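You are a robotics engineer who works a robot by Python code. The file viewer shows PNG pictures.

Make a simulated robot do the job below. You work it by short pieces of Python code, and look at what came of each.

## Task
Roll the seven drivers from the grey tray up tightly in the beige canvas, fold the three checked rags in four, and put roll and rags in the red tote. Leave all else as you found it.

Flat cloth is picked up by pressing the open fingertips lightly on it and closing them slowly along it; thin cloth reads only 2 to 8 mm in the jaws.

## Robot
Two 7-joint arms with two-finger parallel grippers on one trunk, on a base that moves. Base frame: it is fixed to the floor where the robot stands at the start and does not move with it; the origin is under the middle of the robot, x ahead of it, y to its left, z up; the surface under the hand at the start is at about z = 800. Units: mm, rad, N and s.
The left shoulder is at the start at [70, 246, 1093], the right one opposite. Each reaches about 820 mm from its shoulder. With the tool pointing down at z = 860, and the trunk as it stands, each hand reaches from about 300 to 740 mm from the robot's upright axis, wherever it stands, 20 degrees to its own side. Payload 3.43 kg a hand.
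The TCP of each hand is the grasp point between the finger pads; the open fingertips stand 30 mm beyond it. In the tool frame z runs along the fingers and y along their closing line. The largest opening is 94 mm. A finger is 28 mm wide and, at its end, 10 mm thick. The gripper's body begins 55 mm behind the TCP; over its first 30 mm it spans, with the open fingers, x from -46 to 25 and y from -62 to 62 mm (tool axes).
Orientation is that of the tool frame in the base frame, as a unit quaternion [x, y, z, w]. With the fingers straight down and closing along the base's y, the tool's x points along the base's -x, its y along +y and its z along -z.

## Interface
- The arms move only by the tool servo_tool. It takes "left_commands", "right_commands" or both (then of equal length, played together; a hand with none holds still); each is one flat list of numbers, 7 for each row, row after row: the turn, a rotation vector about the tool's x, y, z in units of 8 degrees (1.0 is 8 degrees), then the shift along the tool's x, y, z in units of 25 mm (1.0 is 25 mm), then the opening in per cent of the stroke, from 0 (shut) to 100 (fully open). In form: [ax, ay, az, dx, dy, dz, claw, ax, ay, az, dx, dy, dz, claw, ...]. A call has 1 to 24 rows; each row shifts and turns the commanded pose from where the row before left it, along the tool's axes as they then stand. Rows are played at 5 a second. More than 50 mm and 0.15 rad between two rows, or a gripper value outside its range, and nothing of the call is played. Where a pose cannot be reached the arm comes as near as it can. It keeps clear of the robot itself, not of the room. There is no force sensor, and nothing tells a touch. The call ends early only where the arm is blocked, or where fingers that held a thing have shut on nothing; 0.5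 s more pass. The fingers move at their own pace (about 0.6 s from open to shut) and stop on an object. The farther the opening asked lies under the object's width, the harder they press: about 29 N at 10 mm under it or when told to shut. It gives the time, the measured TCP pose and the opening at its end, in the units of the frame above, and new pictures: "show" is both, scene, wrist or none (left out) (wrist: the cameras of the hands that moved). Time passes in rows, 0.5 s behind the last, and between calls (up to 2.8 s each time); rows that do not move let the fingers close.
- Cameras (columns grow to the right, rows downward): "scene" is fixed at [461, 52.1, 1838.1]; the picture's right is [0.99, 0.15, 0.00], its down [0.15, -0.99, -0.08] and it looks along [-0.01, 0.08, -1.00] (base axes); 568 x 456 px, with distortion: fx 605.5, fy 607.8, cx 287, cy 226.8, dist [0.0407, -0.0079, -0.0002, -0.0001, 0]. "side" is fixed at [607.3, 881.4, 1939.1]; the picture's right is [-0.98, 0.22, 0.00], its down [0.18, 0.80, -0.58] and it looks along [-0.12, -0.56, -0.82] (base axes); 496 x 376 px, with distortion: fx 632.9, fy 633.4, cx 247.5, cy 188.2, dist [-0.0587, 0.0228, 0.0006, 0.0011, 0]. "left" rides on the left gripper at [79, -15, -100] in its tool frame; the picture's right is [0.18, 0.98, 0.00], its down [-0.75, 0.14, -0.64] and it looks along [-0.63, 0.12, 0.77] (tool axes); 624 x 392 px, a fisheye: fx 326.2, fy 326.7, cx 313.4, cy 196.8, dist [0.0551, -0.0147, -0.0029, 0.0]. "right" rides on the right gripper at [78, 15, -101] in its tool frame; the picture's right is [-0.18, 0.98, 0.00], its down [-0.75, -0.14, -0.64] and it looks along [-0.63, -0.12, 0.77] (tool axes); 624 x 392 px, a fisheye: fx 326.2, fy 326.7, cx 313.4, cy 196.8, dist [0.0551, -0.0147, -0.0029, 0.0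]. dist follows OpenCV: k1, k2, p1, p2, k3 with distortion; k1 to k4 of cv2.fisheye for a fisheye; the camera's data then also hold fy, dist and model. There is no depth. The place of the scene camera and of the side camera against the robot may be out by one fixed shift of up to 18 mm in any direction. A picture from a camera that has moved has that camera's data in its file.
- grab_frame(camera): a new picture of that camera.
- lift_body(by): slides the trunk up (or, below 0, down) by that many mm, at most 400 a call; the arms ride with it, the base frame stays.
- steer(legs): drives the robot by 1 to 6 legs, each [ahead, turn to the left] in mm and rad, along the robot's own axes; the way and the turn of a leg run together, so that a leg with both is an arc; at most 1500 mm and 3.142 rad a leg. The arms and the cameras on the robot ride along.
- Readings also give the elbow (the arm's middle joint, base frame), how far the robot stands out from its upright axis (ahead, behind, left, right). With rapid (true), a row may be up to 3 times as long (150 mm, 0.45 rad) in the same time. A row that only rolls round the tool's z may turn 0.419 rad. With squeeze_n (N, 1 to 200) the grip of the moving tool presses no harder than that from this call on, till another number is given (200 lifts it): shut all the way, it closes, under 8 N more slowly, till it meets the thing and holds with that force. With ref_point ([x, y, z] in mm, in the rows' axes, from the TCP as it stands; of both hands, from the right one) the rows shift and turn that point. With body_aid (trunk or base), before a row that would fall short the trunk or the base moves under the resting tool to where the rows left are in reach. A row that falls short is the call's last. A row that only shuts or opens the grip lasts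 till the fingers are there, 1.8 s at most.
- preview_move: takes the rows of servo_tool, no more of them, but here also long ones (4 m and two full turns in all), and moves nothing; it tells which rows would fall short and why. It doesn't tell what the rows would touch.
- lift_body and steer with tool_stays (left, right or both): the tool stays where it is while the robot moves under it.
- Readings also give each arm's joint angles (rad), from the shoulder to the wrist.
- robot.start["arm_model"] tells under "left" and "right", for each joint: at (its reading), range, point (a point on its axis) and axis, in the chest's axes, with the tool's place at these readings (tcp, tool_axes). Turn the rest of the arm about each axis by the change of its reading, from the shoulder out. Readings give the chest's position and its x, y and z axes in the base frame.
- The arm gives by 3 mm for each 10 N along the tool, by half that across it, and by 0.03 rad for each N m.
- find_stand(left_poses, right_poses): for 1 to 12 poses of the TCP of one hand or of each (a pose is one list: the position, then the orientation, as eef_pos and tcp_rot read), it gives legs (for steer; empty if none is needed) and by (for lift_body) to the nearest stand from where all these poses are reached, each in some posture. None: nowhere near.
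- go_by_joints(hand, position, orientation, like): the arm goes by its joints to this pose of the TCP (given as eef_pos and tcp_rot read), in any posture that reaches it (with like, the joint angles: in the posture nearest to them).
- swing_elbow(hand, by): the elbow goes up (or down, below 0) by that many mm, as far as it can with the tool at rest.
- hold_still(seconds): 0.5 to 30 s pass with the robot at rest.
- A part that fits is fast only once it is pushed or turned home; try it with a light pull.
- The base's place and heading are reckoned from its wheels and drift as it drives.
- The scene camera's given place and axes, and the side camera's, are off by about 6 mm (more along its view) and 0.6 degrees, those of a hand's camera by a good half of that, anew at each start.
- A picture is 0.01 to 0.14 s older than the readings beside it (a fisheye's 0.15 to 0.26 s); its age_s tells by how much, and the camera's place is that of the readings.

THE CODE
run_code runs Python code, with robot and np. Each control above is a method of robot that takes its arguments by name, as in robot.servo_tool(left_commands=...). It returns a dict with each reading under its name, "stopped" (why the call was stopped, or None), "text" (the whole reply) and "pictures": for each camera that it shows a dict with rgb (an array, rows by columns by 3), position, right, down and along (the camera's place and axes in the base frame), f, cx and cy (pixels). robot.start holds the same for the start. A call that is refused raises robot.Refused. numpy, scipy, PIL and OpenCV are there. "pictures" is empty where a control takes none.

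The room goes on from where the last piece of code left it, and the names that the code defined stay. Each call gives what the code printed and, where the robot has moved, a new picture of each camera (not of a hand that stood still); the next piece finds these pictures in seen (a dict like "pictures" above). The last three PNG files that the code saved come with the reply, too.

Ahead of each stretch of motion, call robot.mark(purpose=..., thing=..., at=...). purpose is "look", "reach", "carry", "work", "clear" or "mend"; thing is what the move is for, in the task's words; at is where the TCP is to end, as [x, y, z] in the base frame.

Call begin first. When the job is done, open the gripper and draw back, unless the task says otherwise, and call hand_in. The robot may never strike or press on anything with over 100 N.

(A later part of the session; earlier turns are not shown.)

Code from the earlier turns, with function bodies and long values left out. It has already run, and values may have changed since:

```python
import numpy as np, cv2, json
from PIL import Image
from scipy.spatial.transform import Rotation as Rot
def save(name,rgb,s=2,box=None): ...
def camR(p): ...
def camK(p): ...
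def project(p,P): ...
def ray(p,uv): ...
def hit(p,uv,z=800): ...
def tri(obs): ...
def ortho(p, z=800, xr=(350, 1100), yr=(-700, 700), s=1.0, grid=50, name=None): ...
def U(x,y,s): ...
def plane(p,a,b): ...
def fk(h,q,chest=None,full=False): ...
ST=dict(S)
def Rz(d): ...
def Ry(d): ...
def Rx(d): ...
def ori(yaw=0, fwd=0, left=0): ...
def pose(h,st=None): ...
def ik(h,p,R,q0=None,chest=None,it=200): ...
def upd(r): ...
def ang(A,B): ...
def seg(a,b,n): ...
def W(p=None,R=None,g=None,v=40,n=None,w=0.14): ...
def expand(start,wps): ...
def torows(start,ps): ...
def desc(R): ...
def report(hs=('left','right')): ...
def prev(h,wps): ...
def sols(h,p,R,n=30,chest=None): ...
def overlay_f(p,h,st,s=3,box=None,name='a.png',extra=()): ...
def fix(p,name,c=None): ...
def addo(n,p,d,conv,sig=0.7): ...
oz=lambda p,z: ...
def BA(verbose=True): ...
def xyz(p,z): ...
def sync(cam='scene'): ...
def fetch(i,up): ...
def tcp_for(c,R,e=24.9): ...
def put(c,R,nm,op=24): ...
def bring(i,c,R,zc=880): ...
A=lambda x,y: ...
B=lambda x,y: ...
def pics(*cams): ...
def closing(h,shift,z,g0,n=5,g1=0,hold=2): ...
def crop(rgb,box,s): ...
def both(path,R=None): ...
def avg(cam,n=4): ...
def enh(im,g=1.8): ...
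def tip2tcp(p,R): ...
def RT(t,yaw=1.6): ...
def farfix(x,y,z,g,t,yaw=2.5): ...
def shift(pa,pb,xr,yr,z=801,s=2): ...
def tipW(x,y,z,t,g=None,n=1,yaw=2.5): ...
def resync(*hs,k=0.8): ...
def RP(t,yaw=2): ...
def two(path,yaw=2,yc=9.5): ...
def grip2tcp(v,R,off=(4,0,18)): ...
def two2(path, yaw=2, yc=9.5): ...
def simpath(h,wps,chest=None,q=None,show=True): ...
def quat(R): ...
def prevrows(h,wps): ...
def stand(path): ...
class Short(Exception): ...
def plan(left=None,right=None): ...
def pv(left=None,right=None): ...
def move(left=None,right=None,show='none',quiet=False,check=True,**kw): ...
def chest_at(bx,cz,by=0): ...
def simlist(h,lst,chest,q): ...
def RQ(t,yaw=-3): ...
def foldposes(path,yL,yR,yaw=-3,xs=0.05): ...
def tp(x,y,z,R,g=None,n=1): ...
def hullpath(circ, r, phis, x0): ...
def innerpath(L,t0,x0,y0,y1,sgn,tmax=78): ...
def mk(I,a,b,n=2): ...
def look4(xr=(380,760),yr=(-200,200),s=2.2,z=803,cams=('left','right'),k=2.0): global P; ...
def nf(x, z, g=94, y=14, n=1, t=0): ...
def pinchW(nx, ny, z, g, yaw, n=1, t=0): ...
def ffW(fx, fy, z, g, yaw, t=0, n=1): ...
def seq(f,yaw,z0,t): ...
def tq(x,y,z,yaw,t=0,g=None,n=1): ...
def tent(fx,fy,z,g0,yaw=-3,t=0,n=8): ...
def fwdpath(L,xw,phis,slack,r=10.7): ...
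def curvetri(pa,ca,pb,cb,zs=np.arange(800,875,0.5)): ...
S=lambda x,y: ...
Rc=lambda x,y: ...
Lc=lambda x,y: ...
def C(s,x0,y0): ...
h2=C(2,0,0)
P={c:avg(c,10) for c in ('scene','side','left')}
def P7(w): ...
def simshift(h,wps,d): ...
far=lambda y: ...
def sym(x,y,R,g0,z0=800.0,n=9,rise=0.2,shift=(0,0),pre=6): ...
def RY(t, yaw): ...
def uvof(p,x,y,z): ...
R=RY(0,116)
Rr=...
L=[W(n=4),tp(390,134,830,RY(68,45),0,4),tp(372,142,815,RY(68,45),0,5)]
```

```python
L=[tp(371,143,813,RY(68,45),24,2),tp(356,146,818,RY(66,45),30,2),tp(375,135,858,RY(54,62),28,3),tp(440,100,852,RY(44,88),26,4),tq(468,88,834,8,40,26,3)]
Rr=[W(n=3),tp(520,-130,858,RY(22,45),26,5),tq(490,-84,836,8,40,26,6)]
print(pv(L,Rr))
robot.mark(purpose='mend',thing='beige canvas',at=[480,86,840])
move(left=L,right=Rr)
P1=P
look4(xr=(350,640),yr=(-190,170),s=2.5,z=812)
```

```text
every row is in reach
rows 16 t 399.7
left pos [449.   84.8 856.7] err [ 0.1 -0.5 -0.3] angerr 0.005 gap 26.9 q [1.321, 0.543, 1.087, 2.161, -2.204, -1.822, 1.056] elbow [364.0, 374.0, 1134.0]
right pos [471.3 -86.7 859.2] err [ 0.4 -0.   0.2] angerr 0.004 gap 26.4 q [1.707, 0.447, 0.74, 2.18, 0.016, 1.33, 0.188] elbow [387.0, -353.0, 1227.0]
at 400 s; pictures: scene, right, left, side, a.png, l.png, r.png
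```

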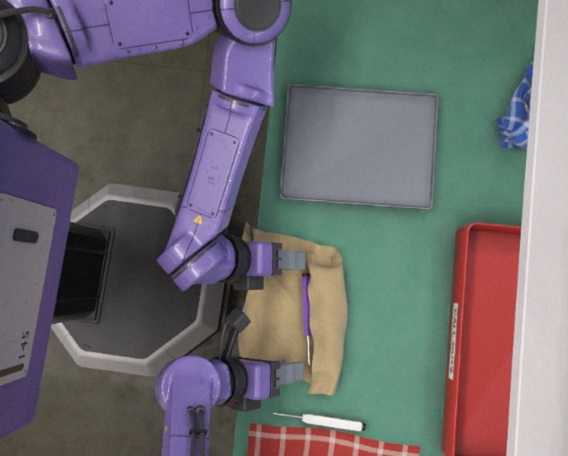

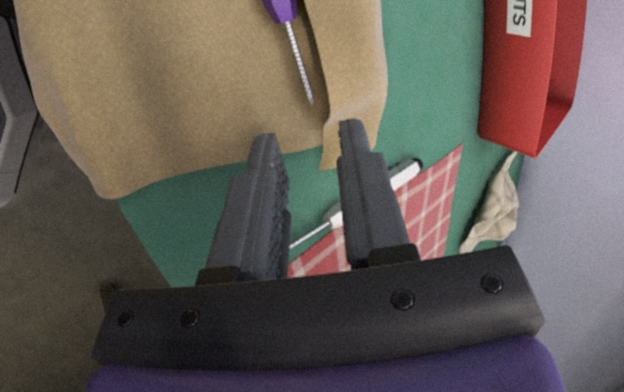

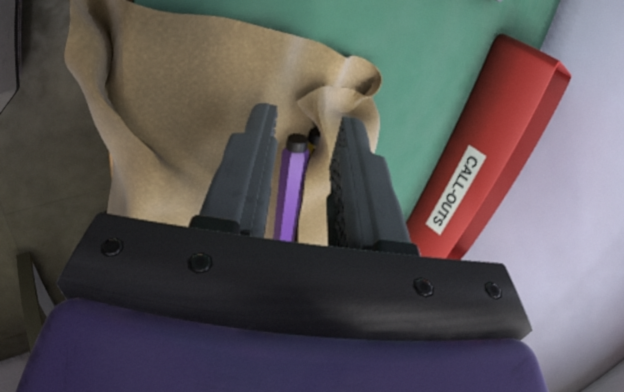

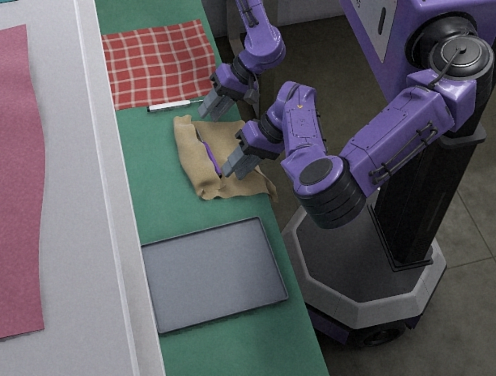

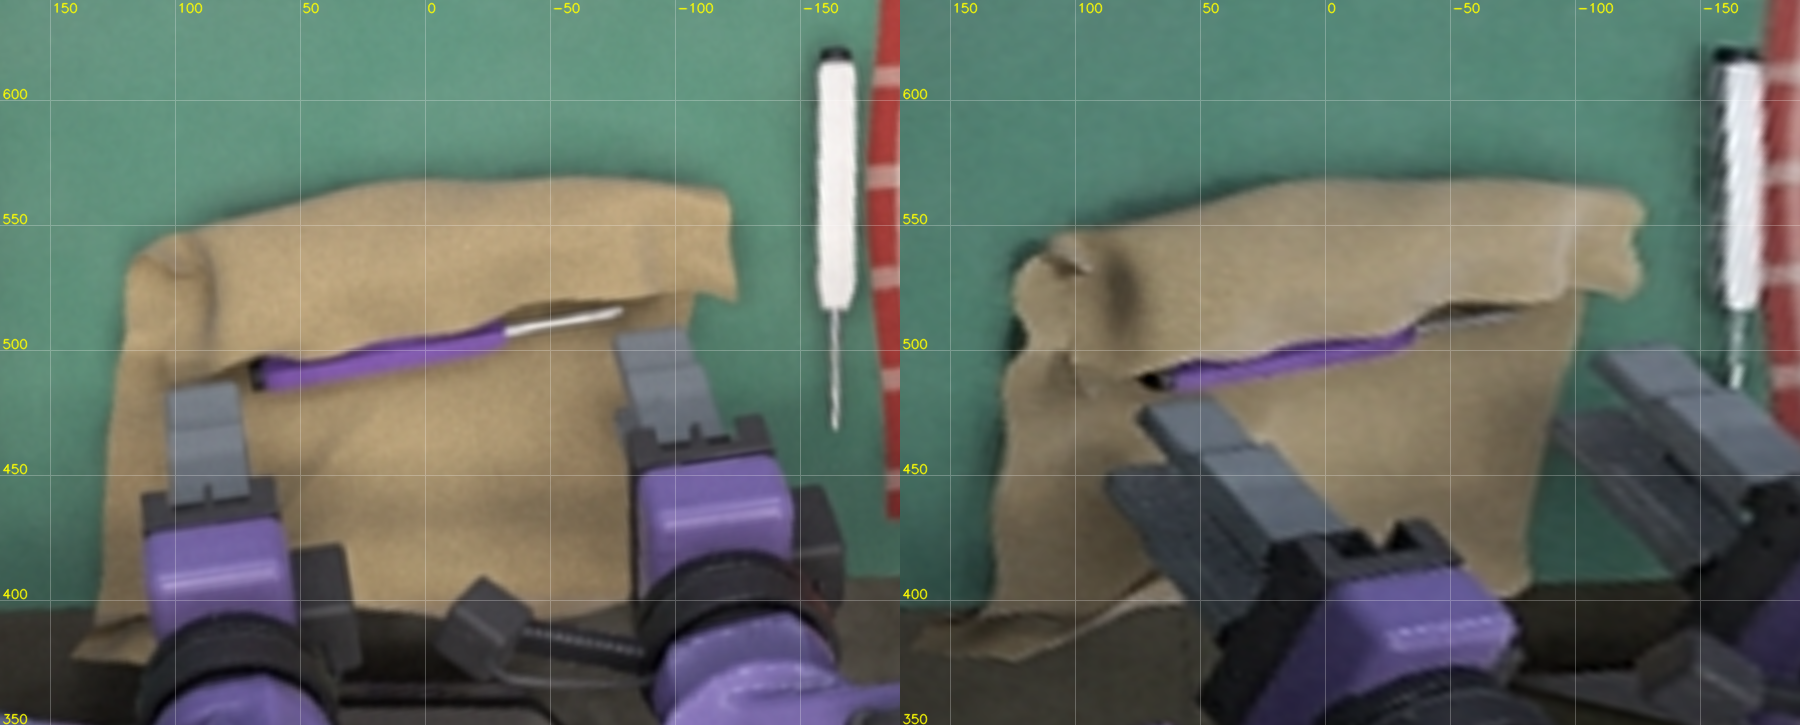

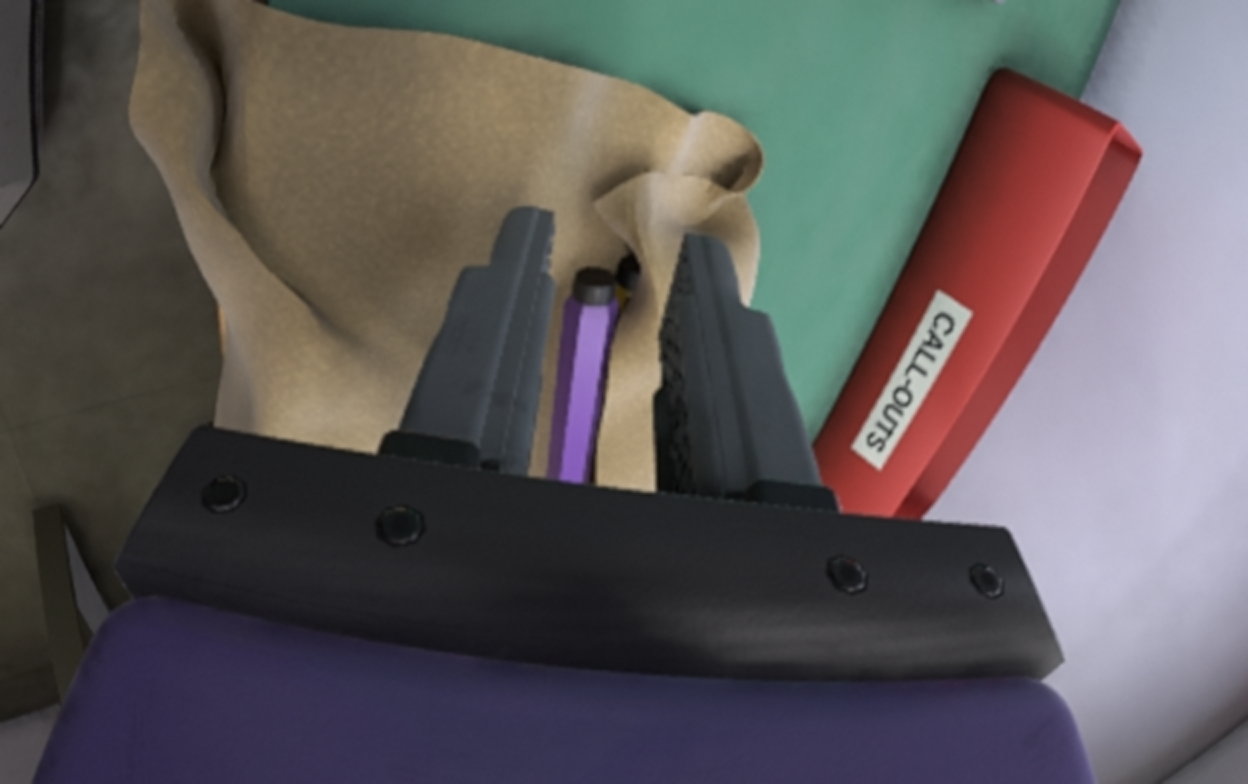

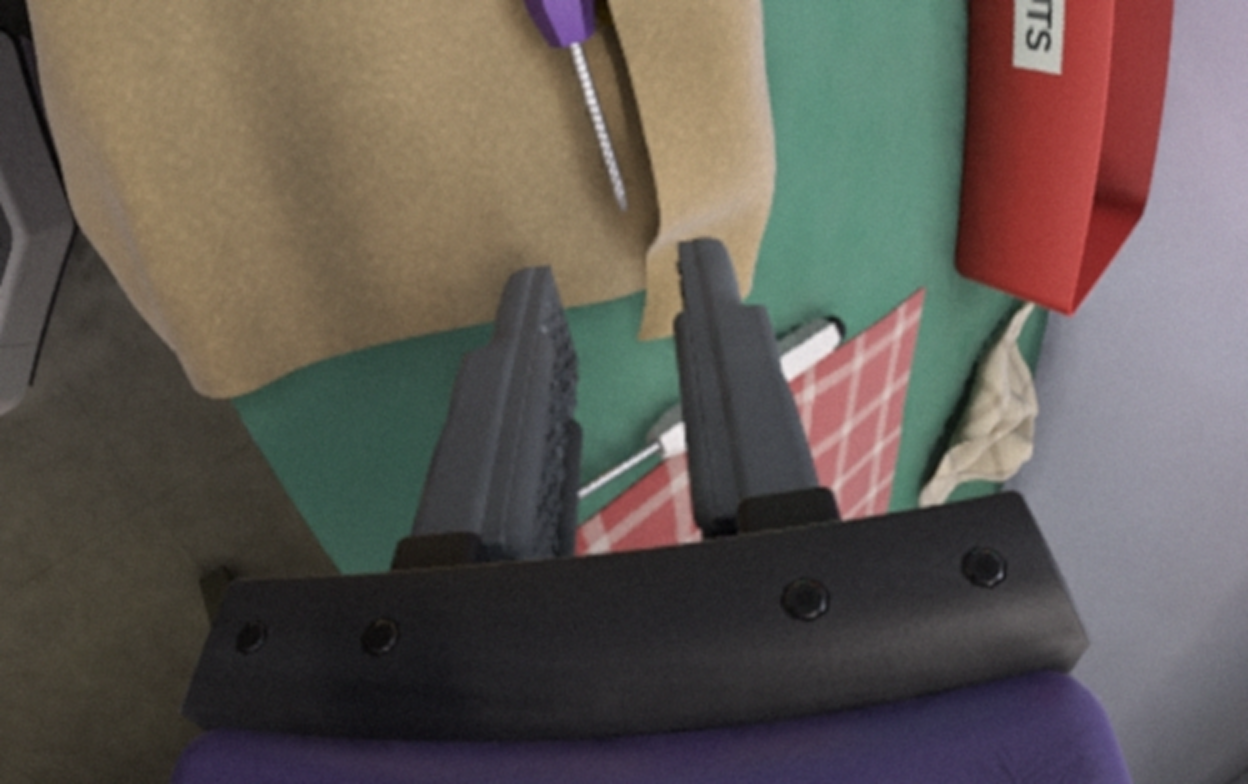

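```python
sc=P1['scene']
im=np.vstack([enh(ortho(sc,812,(465,545),(40,130),8,grid=10),2),enh(ortho(sc,812,(495,575),(-135,-45),8,grid=10),2)]);Image.fromarray(im).save('a.png')
eL=[uvof(sc,x,y,812) for x,y in [(483,92),(488,85),(493,76),(497,68),(497,55),(498,40)]]
curvetri(sc,eL,P['left'],[h2(594,203),h2(610,222),h2(630,245),h2(640,262),h2(636,285),h2(620,320),h2(606,380),h2(597,450),h2(596,485)])
eR=[uvof(sc,x,y,812) for x,y in [(517,-40),(520,-55),(520,-70),(522,-90),(523,-105),(521,-123)]]
curvetri(sc,eR,P['right'],[h2(608,0),h2(625,60),h2(645,130),h2(657,190),h2(660,228),h2(647,255),h2(645,295),h2(640,338)])
```

```text
[483.1  92.  809.5] res 0.1
[487.7  84.6 823. ] res 0.1
[492.7  75.8 821.5] res 0.0
[496.8  67.9 817.5] res 0.2
[496.8  55.  817. ] res 0.1
[497.8  40.  817.5] res 0.3
[517.1 -40.1 811. ] res 0.1
[520.  -55.1 811.5] res 0.2
[519.9 -69.7 814.5] res 0.1
[522.4 -91.1 805. ] res 0.2
[ 523.7 -106.9  800.5] res 0.2
[ 521.7 -125.2  800. ] res 5.3
at 400 s; pictures: a.png
```

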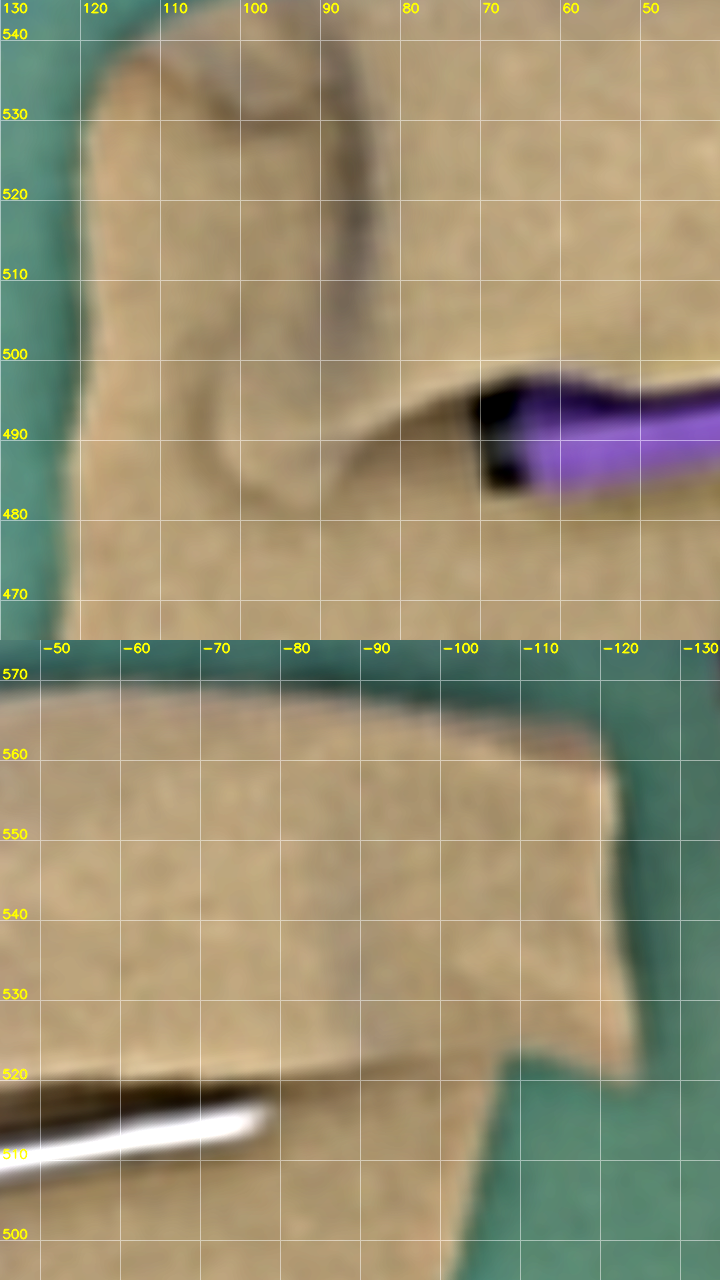

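```python
L=[pinchW(470,89,813,20,8,2,40),pinchW(477,90,808.2,18,8,2,40),pinchW(488,91,808.4,18,8,2,40),pinchW(495,92,811,16,8,2,40)]
move(left=L)
look4(xr=(350,640),yr=(-190,170),s=2.5,z=812,cams=('left',))
save('l.png',enh(avg('left',6)['rgb'],1.6),5,(220,20,420,200))
```

```text
rows 8 t 402.1
left pos [481.8  90.1 839.1] err [-0.2 -0.1 -0. ] angerr 0.005 gap 15.8 q [1.325, 0.541, 1.079, 2.051, -2.271, -1.672, 0.96] elbow [365.0, 374.0, 1134.0]
at 402 s; pictures: scene, left, side, a.png, l.png
```

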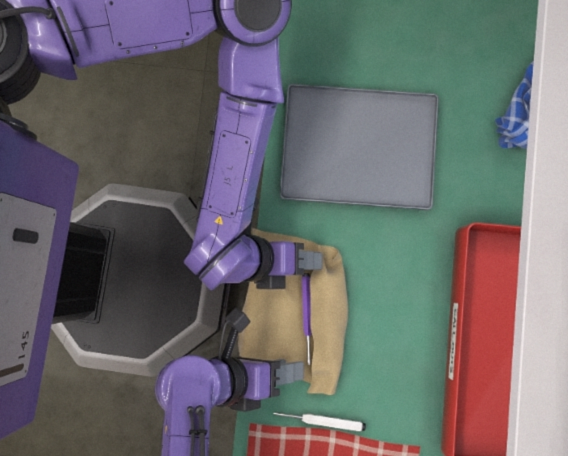

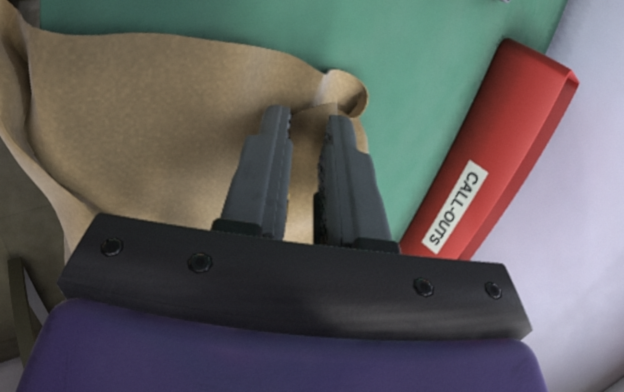

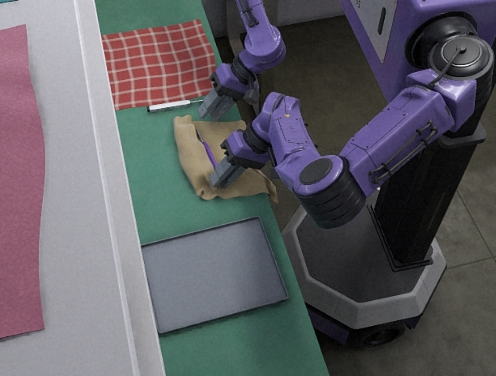

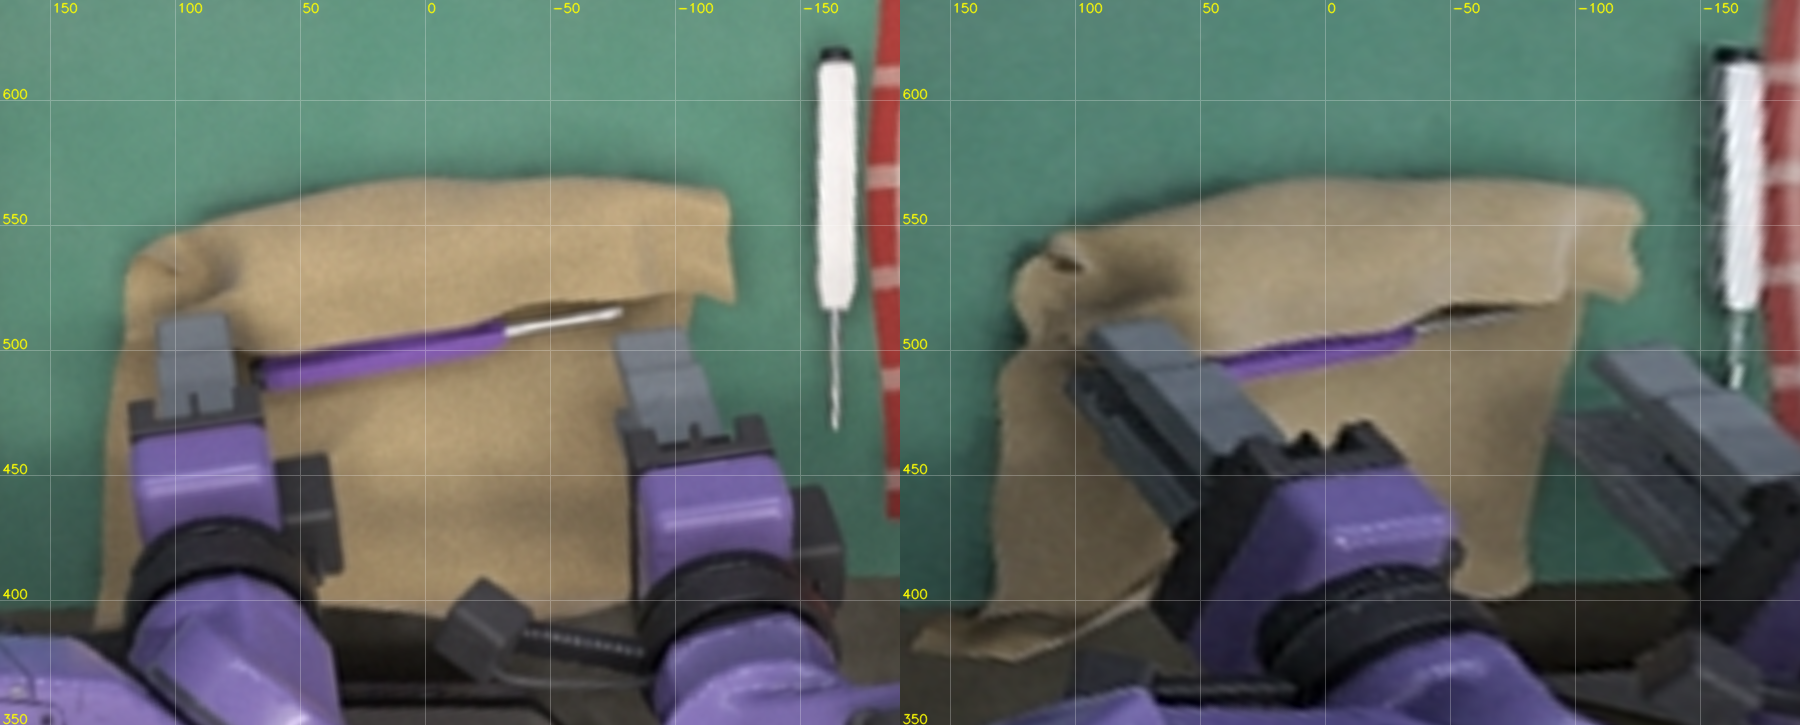

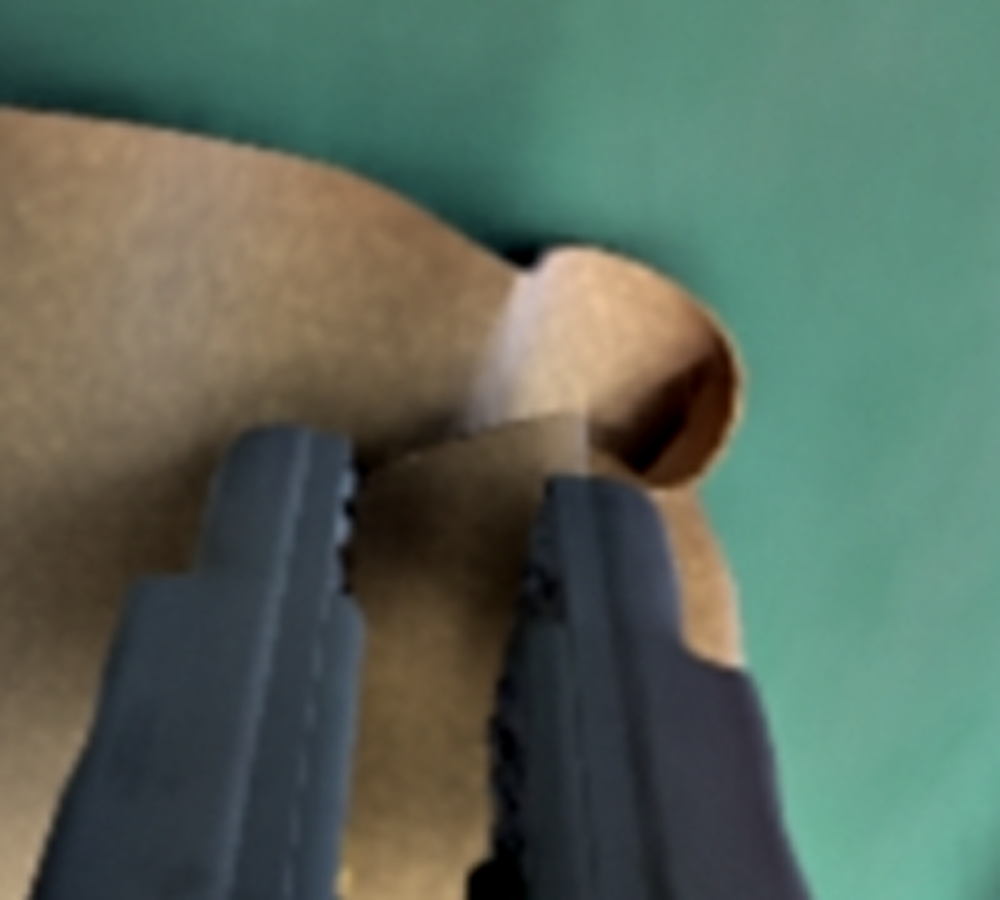

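```python
L=[pinchW(498,90.5,810,16,8,1,38),pinchW(499,90,809.5,11,8,1,38),pinchW(499.5,90,809.5,6,8,1,38),pinchW(500,90,809.5,0,8,2,38)]
move(left=L)
if ST['left_finger_gap']>0.8:
    move(left=[tq(500,92,825,8,36,0,2),tq(503,93,848,8,32,0,3)])
look4(xr=(350,640),yr=(-190,170),s=2.5,z=812)
```

```text
rows 5 t 403.4
left pos [482.3  87.  833.8] err [ 0.6 -0.4  0.7] angerr 0.001 gap 0.0 q [1.328, 0.529, 1.082, 2.028, -2.236, -1.637, 0.93] elbow [367.0, 371.0, 1135.0]
at 403 s; pictures: scene, left, side, a.png, l.png, r.png
```

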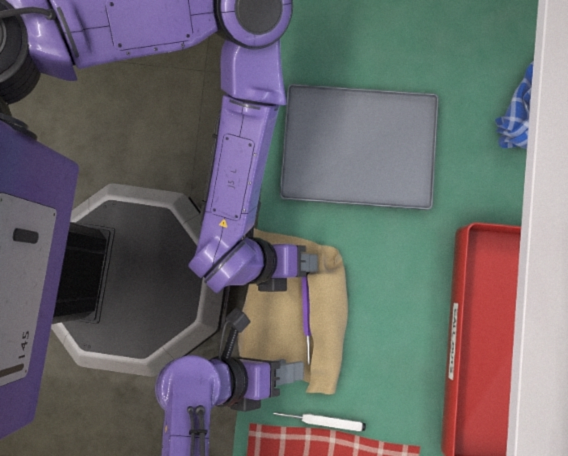

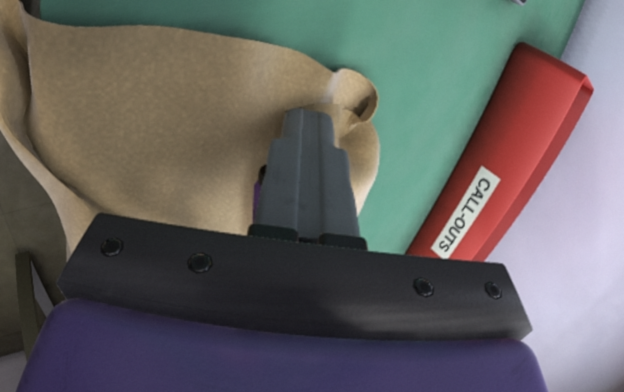

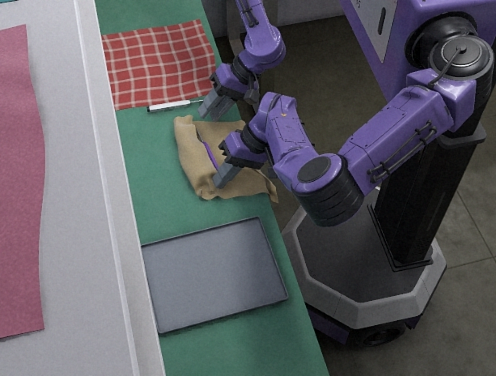

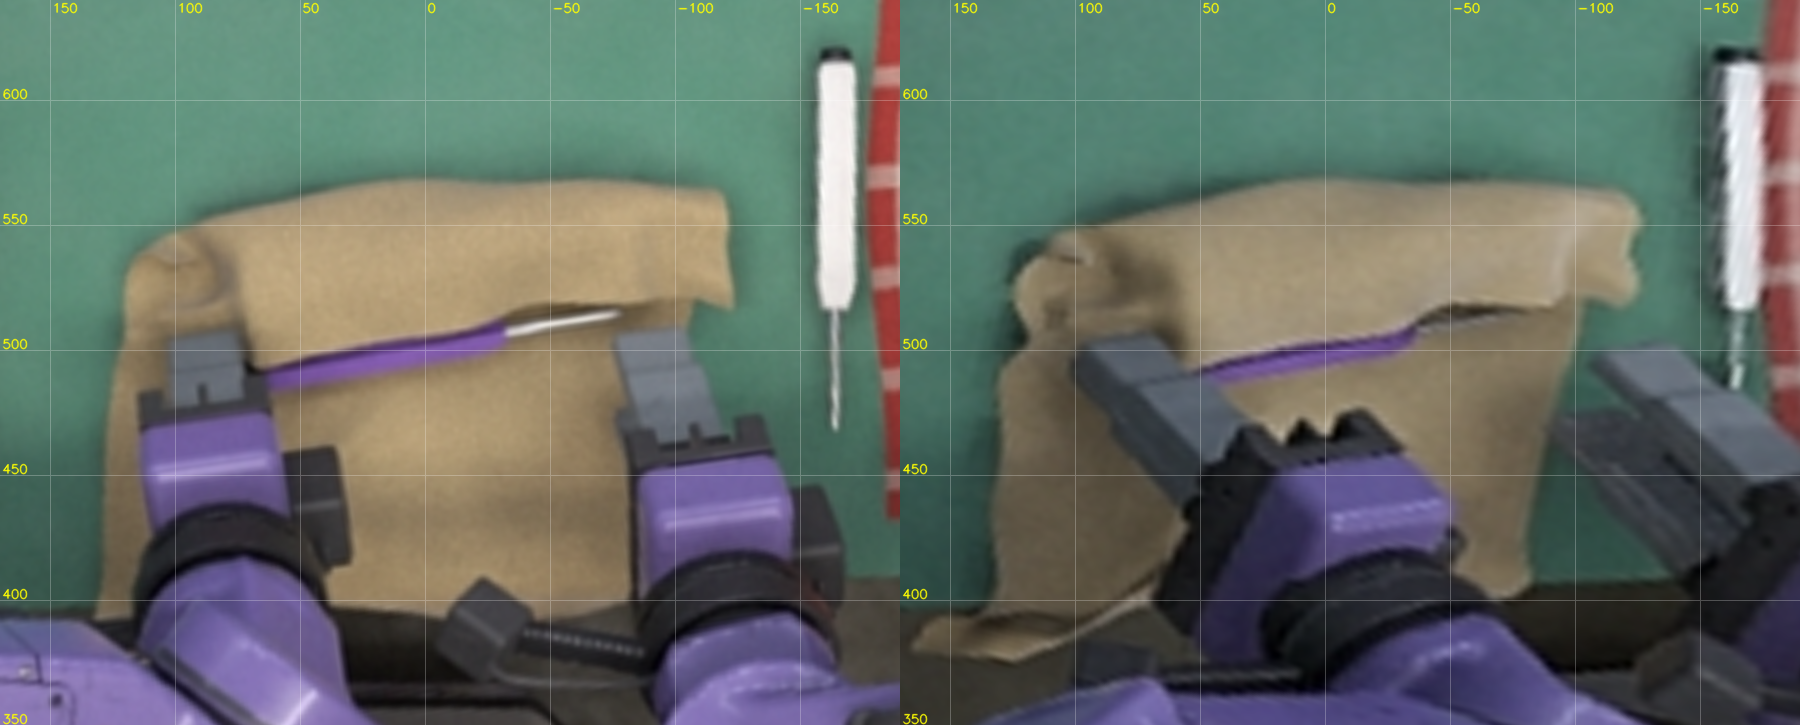

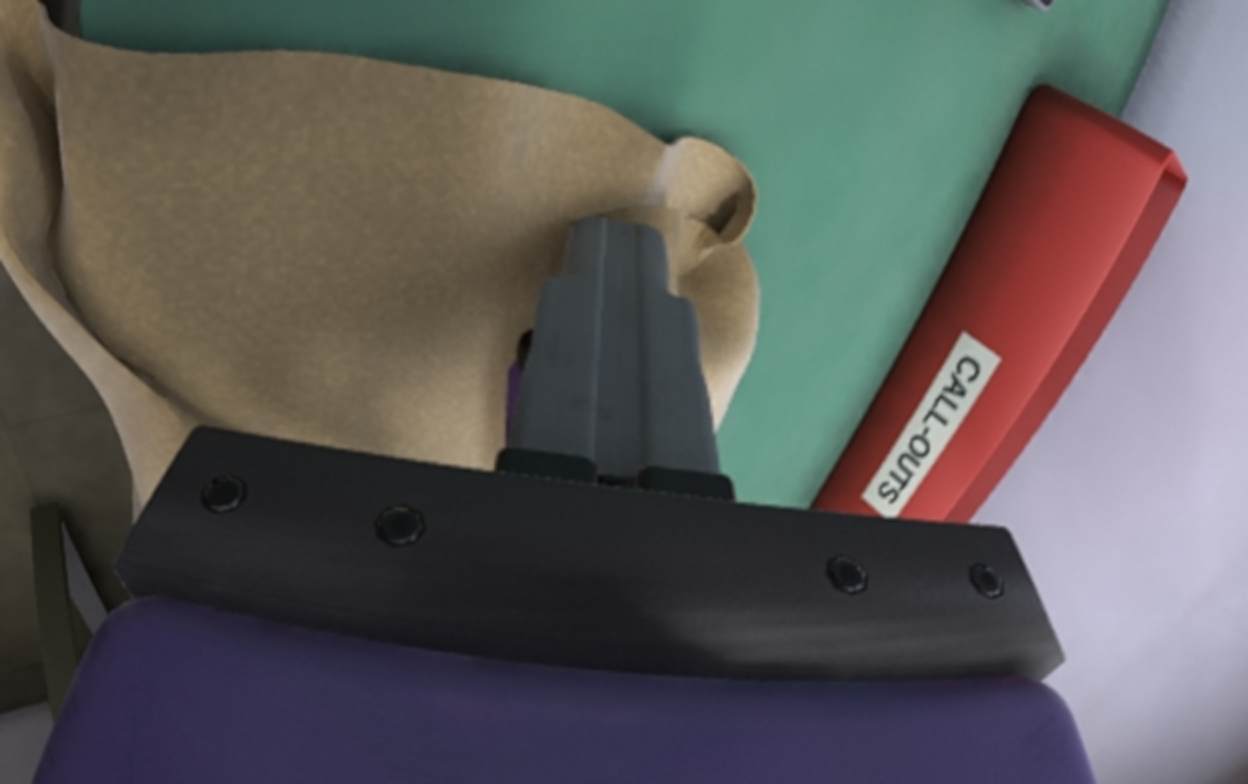

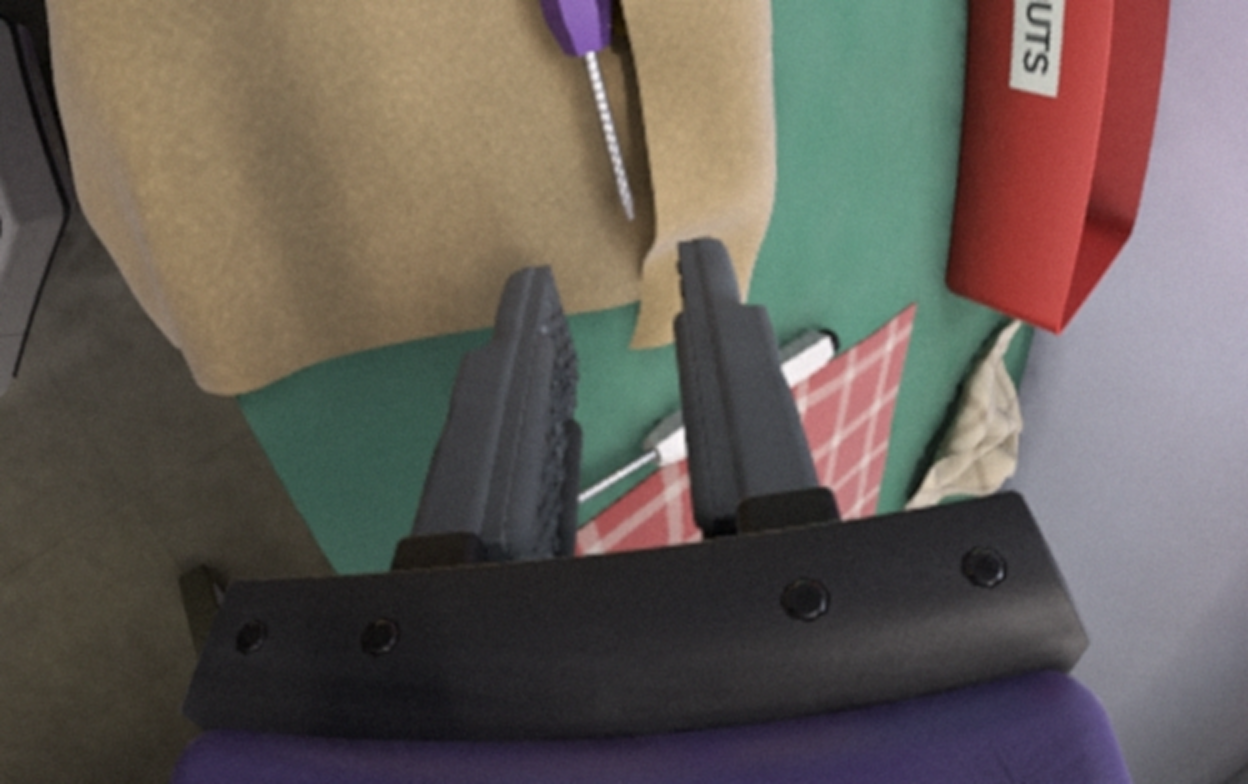

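```python
report()
L=[tq(496,92,824,8,30,10,2),tq(506,96,836,8,8,36,4),tq(510,96,826,8,0,38,2)]
Rr=[tq(505,-100,838,8,25,34,3),tq(528,-121,828,4,0,44,5)]
print(pv(L,Rr))
move(left=L,right=Rr)
look4(xr=(440,600),yr=(-170,150),s=2.8,z=808)
```

```text
left pos [482.3  87.  833.8] err [ 0.6 -0.4  0.7] angerr 0.001 gap 0.0 q [1.328, 0.529, 1.082, 2.028, -2.236, -1.637, 0.93] elbow [367.0, 371.0, 1135.0]
right pos [471.3 -86.7 859.2] err [ 0.4 -0.   0.2] angerr 0.004 gap 26.4 q [1.707, 0.449, 0.74, 2.182, 0.016, 1.328, 0.188] elbow [387.0, -353.0, 1227.0]
every row is in reach
rows 8 t 405.8
left pos [510.3  95.5 856.2] err [ 0.3 -0.5  0.2] angerr 0.004 gap 38.9 q [1.421, 0.557, 1.279, 1.71, -1.337, -1.457, 0.192] elbow [371.0, 376.0, 1165.0]
right pos [ 528.  -120.7  858.3] err [0.  0.3 0.3] angerr 0.005 gap 42.4 q [1.744, 0.469, 0.881, 1.688, 1.37, 1.117, -0.806] elbow [384.0, -356.0, 1240.0]
at 406 s; pictures: scene, right, left, side, a.png, l.png, r.png
```

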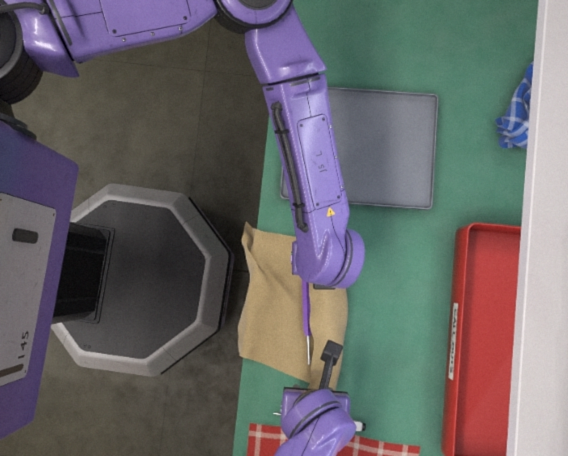

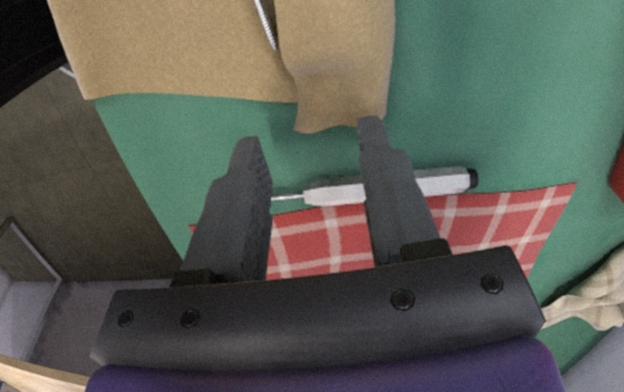

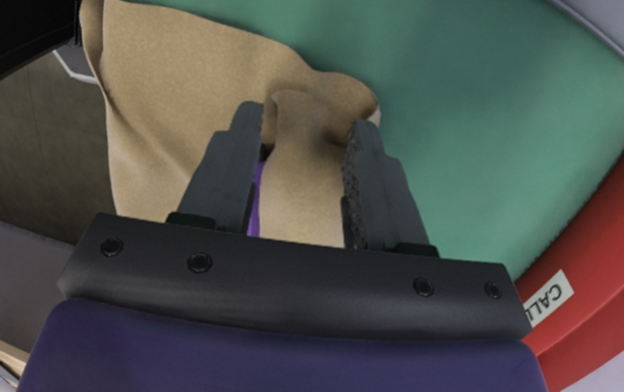

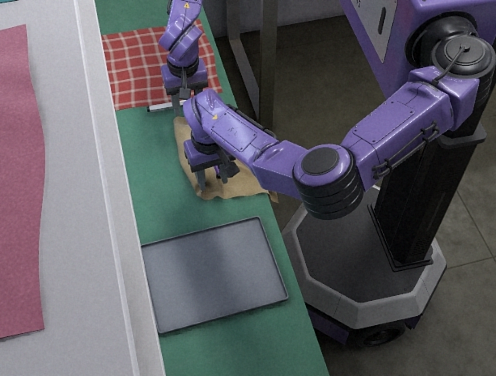

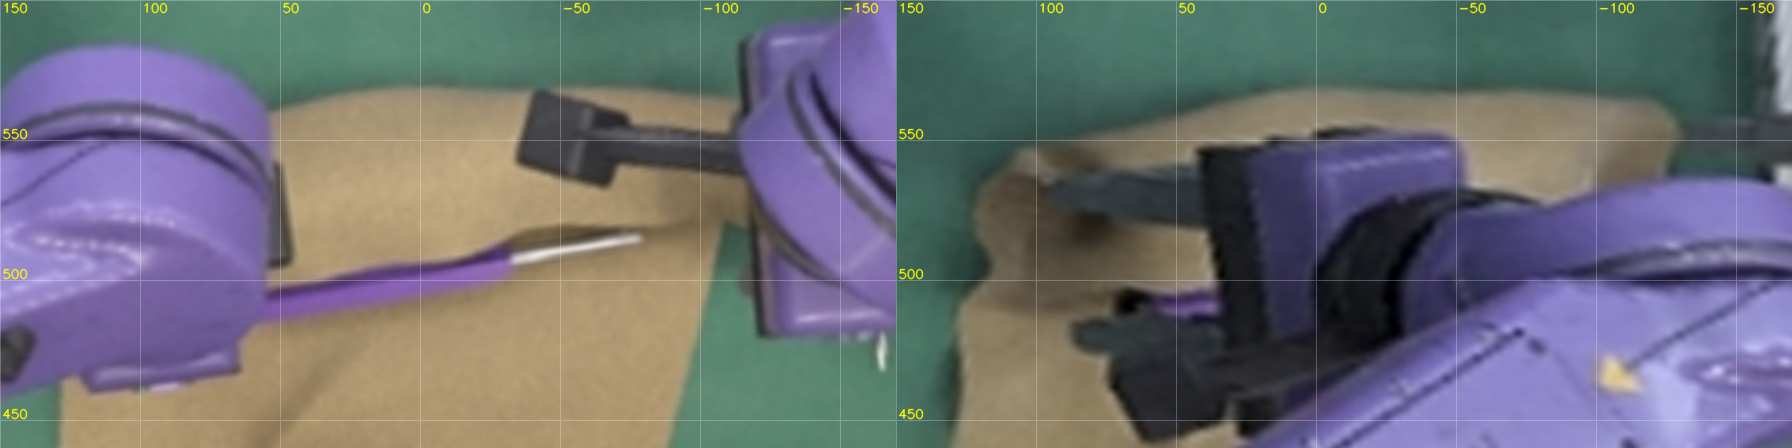

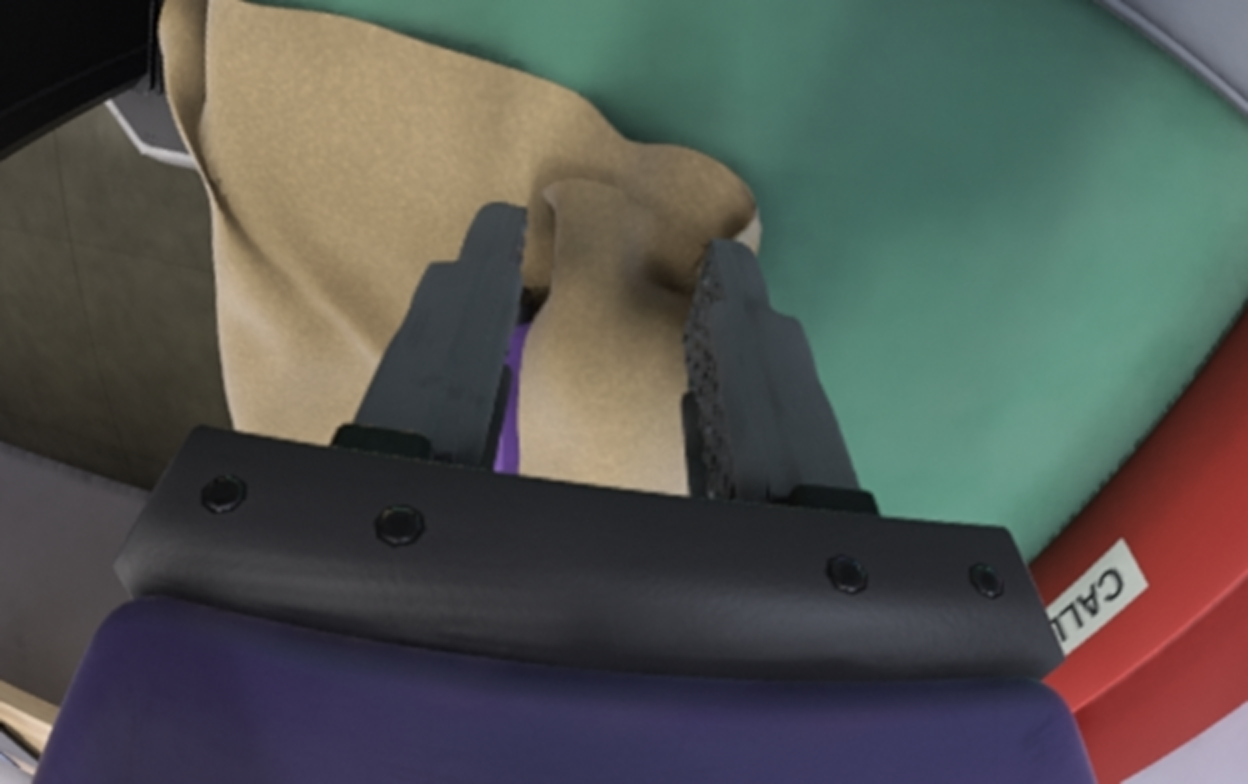

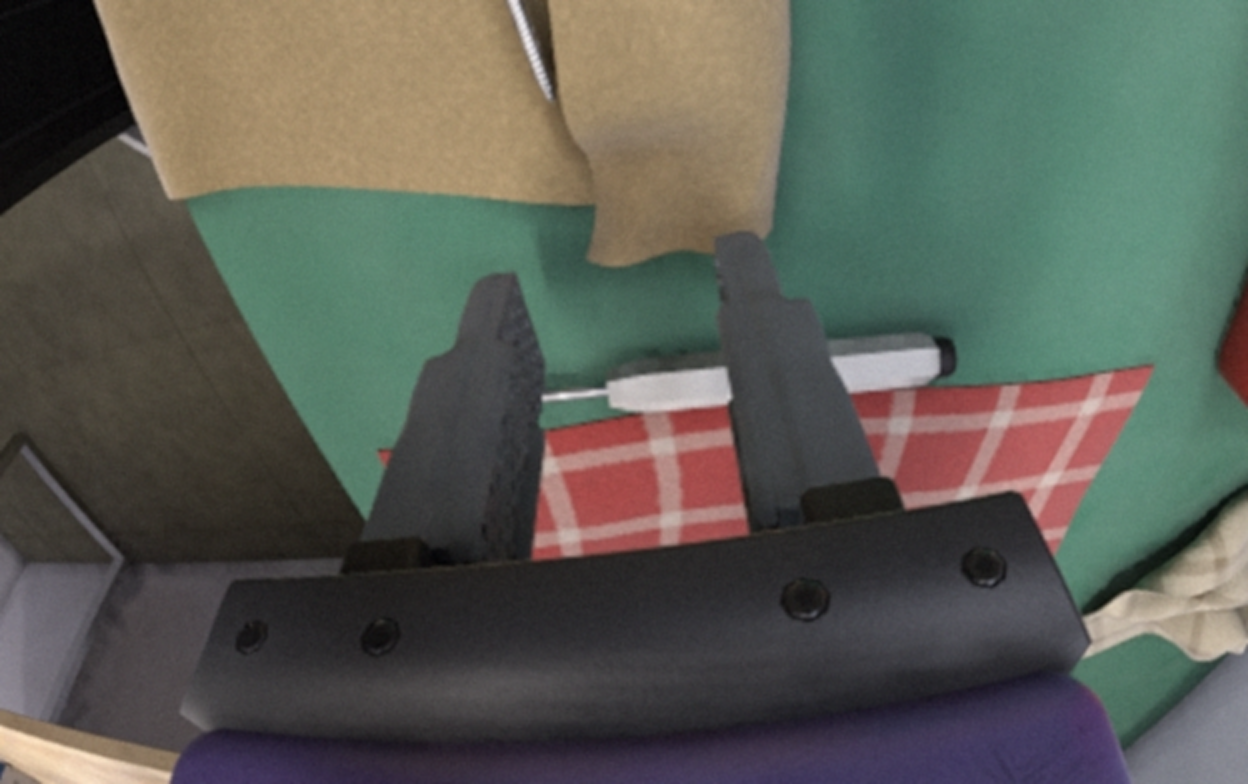

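```python
import inspect
report()
```

```text
left pos [510.3  95.5 856.2] err [ 0.3 -0.5  0.2] angerr 0.004 gap 38.9 q [1.421, 0.557, 1.279, 1.71, -1.337, -1.457, 0.192] elbow [371.0, 376.0, 1165.0]
right pos [ 528.  -120.7  858.3] err [0.  0.3 0.3] angerr 0.005 gap 42.4 q [1.744, 0.469, 0.881, 1.688, 1.37, 1.117, -0.806] elbow [384.0, -356.0, 1240.0]
at 406 s; pictures: none, as the robot has not moved
```

```python
look4(xr=(360,700),yr=(-200,200),s=2.2,z=806)
```

```text
at 406 s; pictures: a.png, l.png, r.png
```

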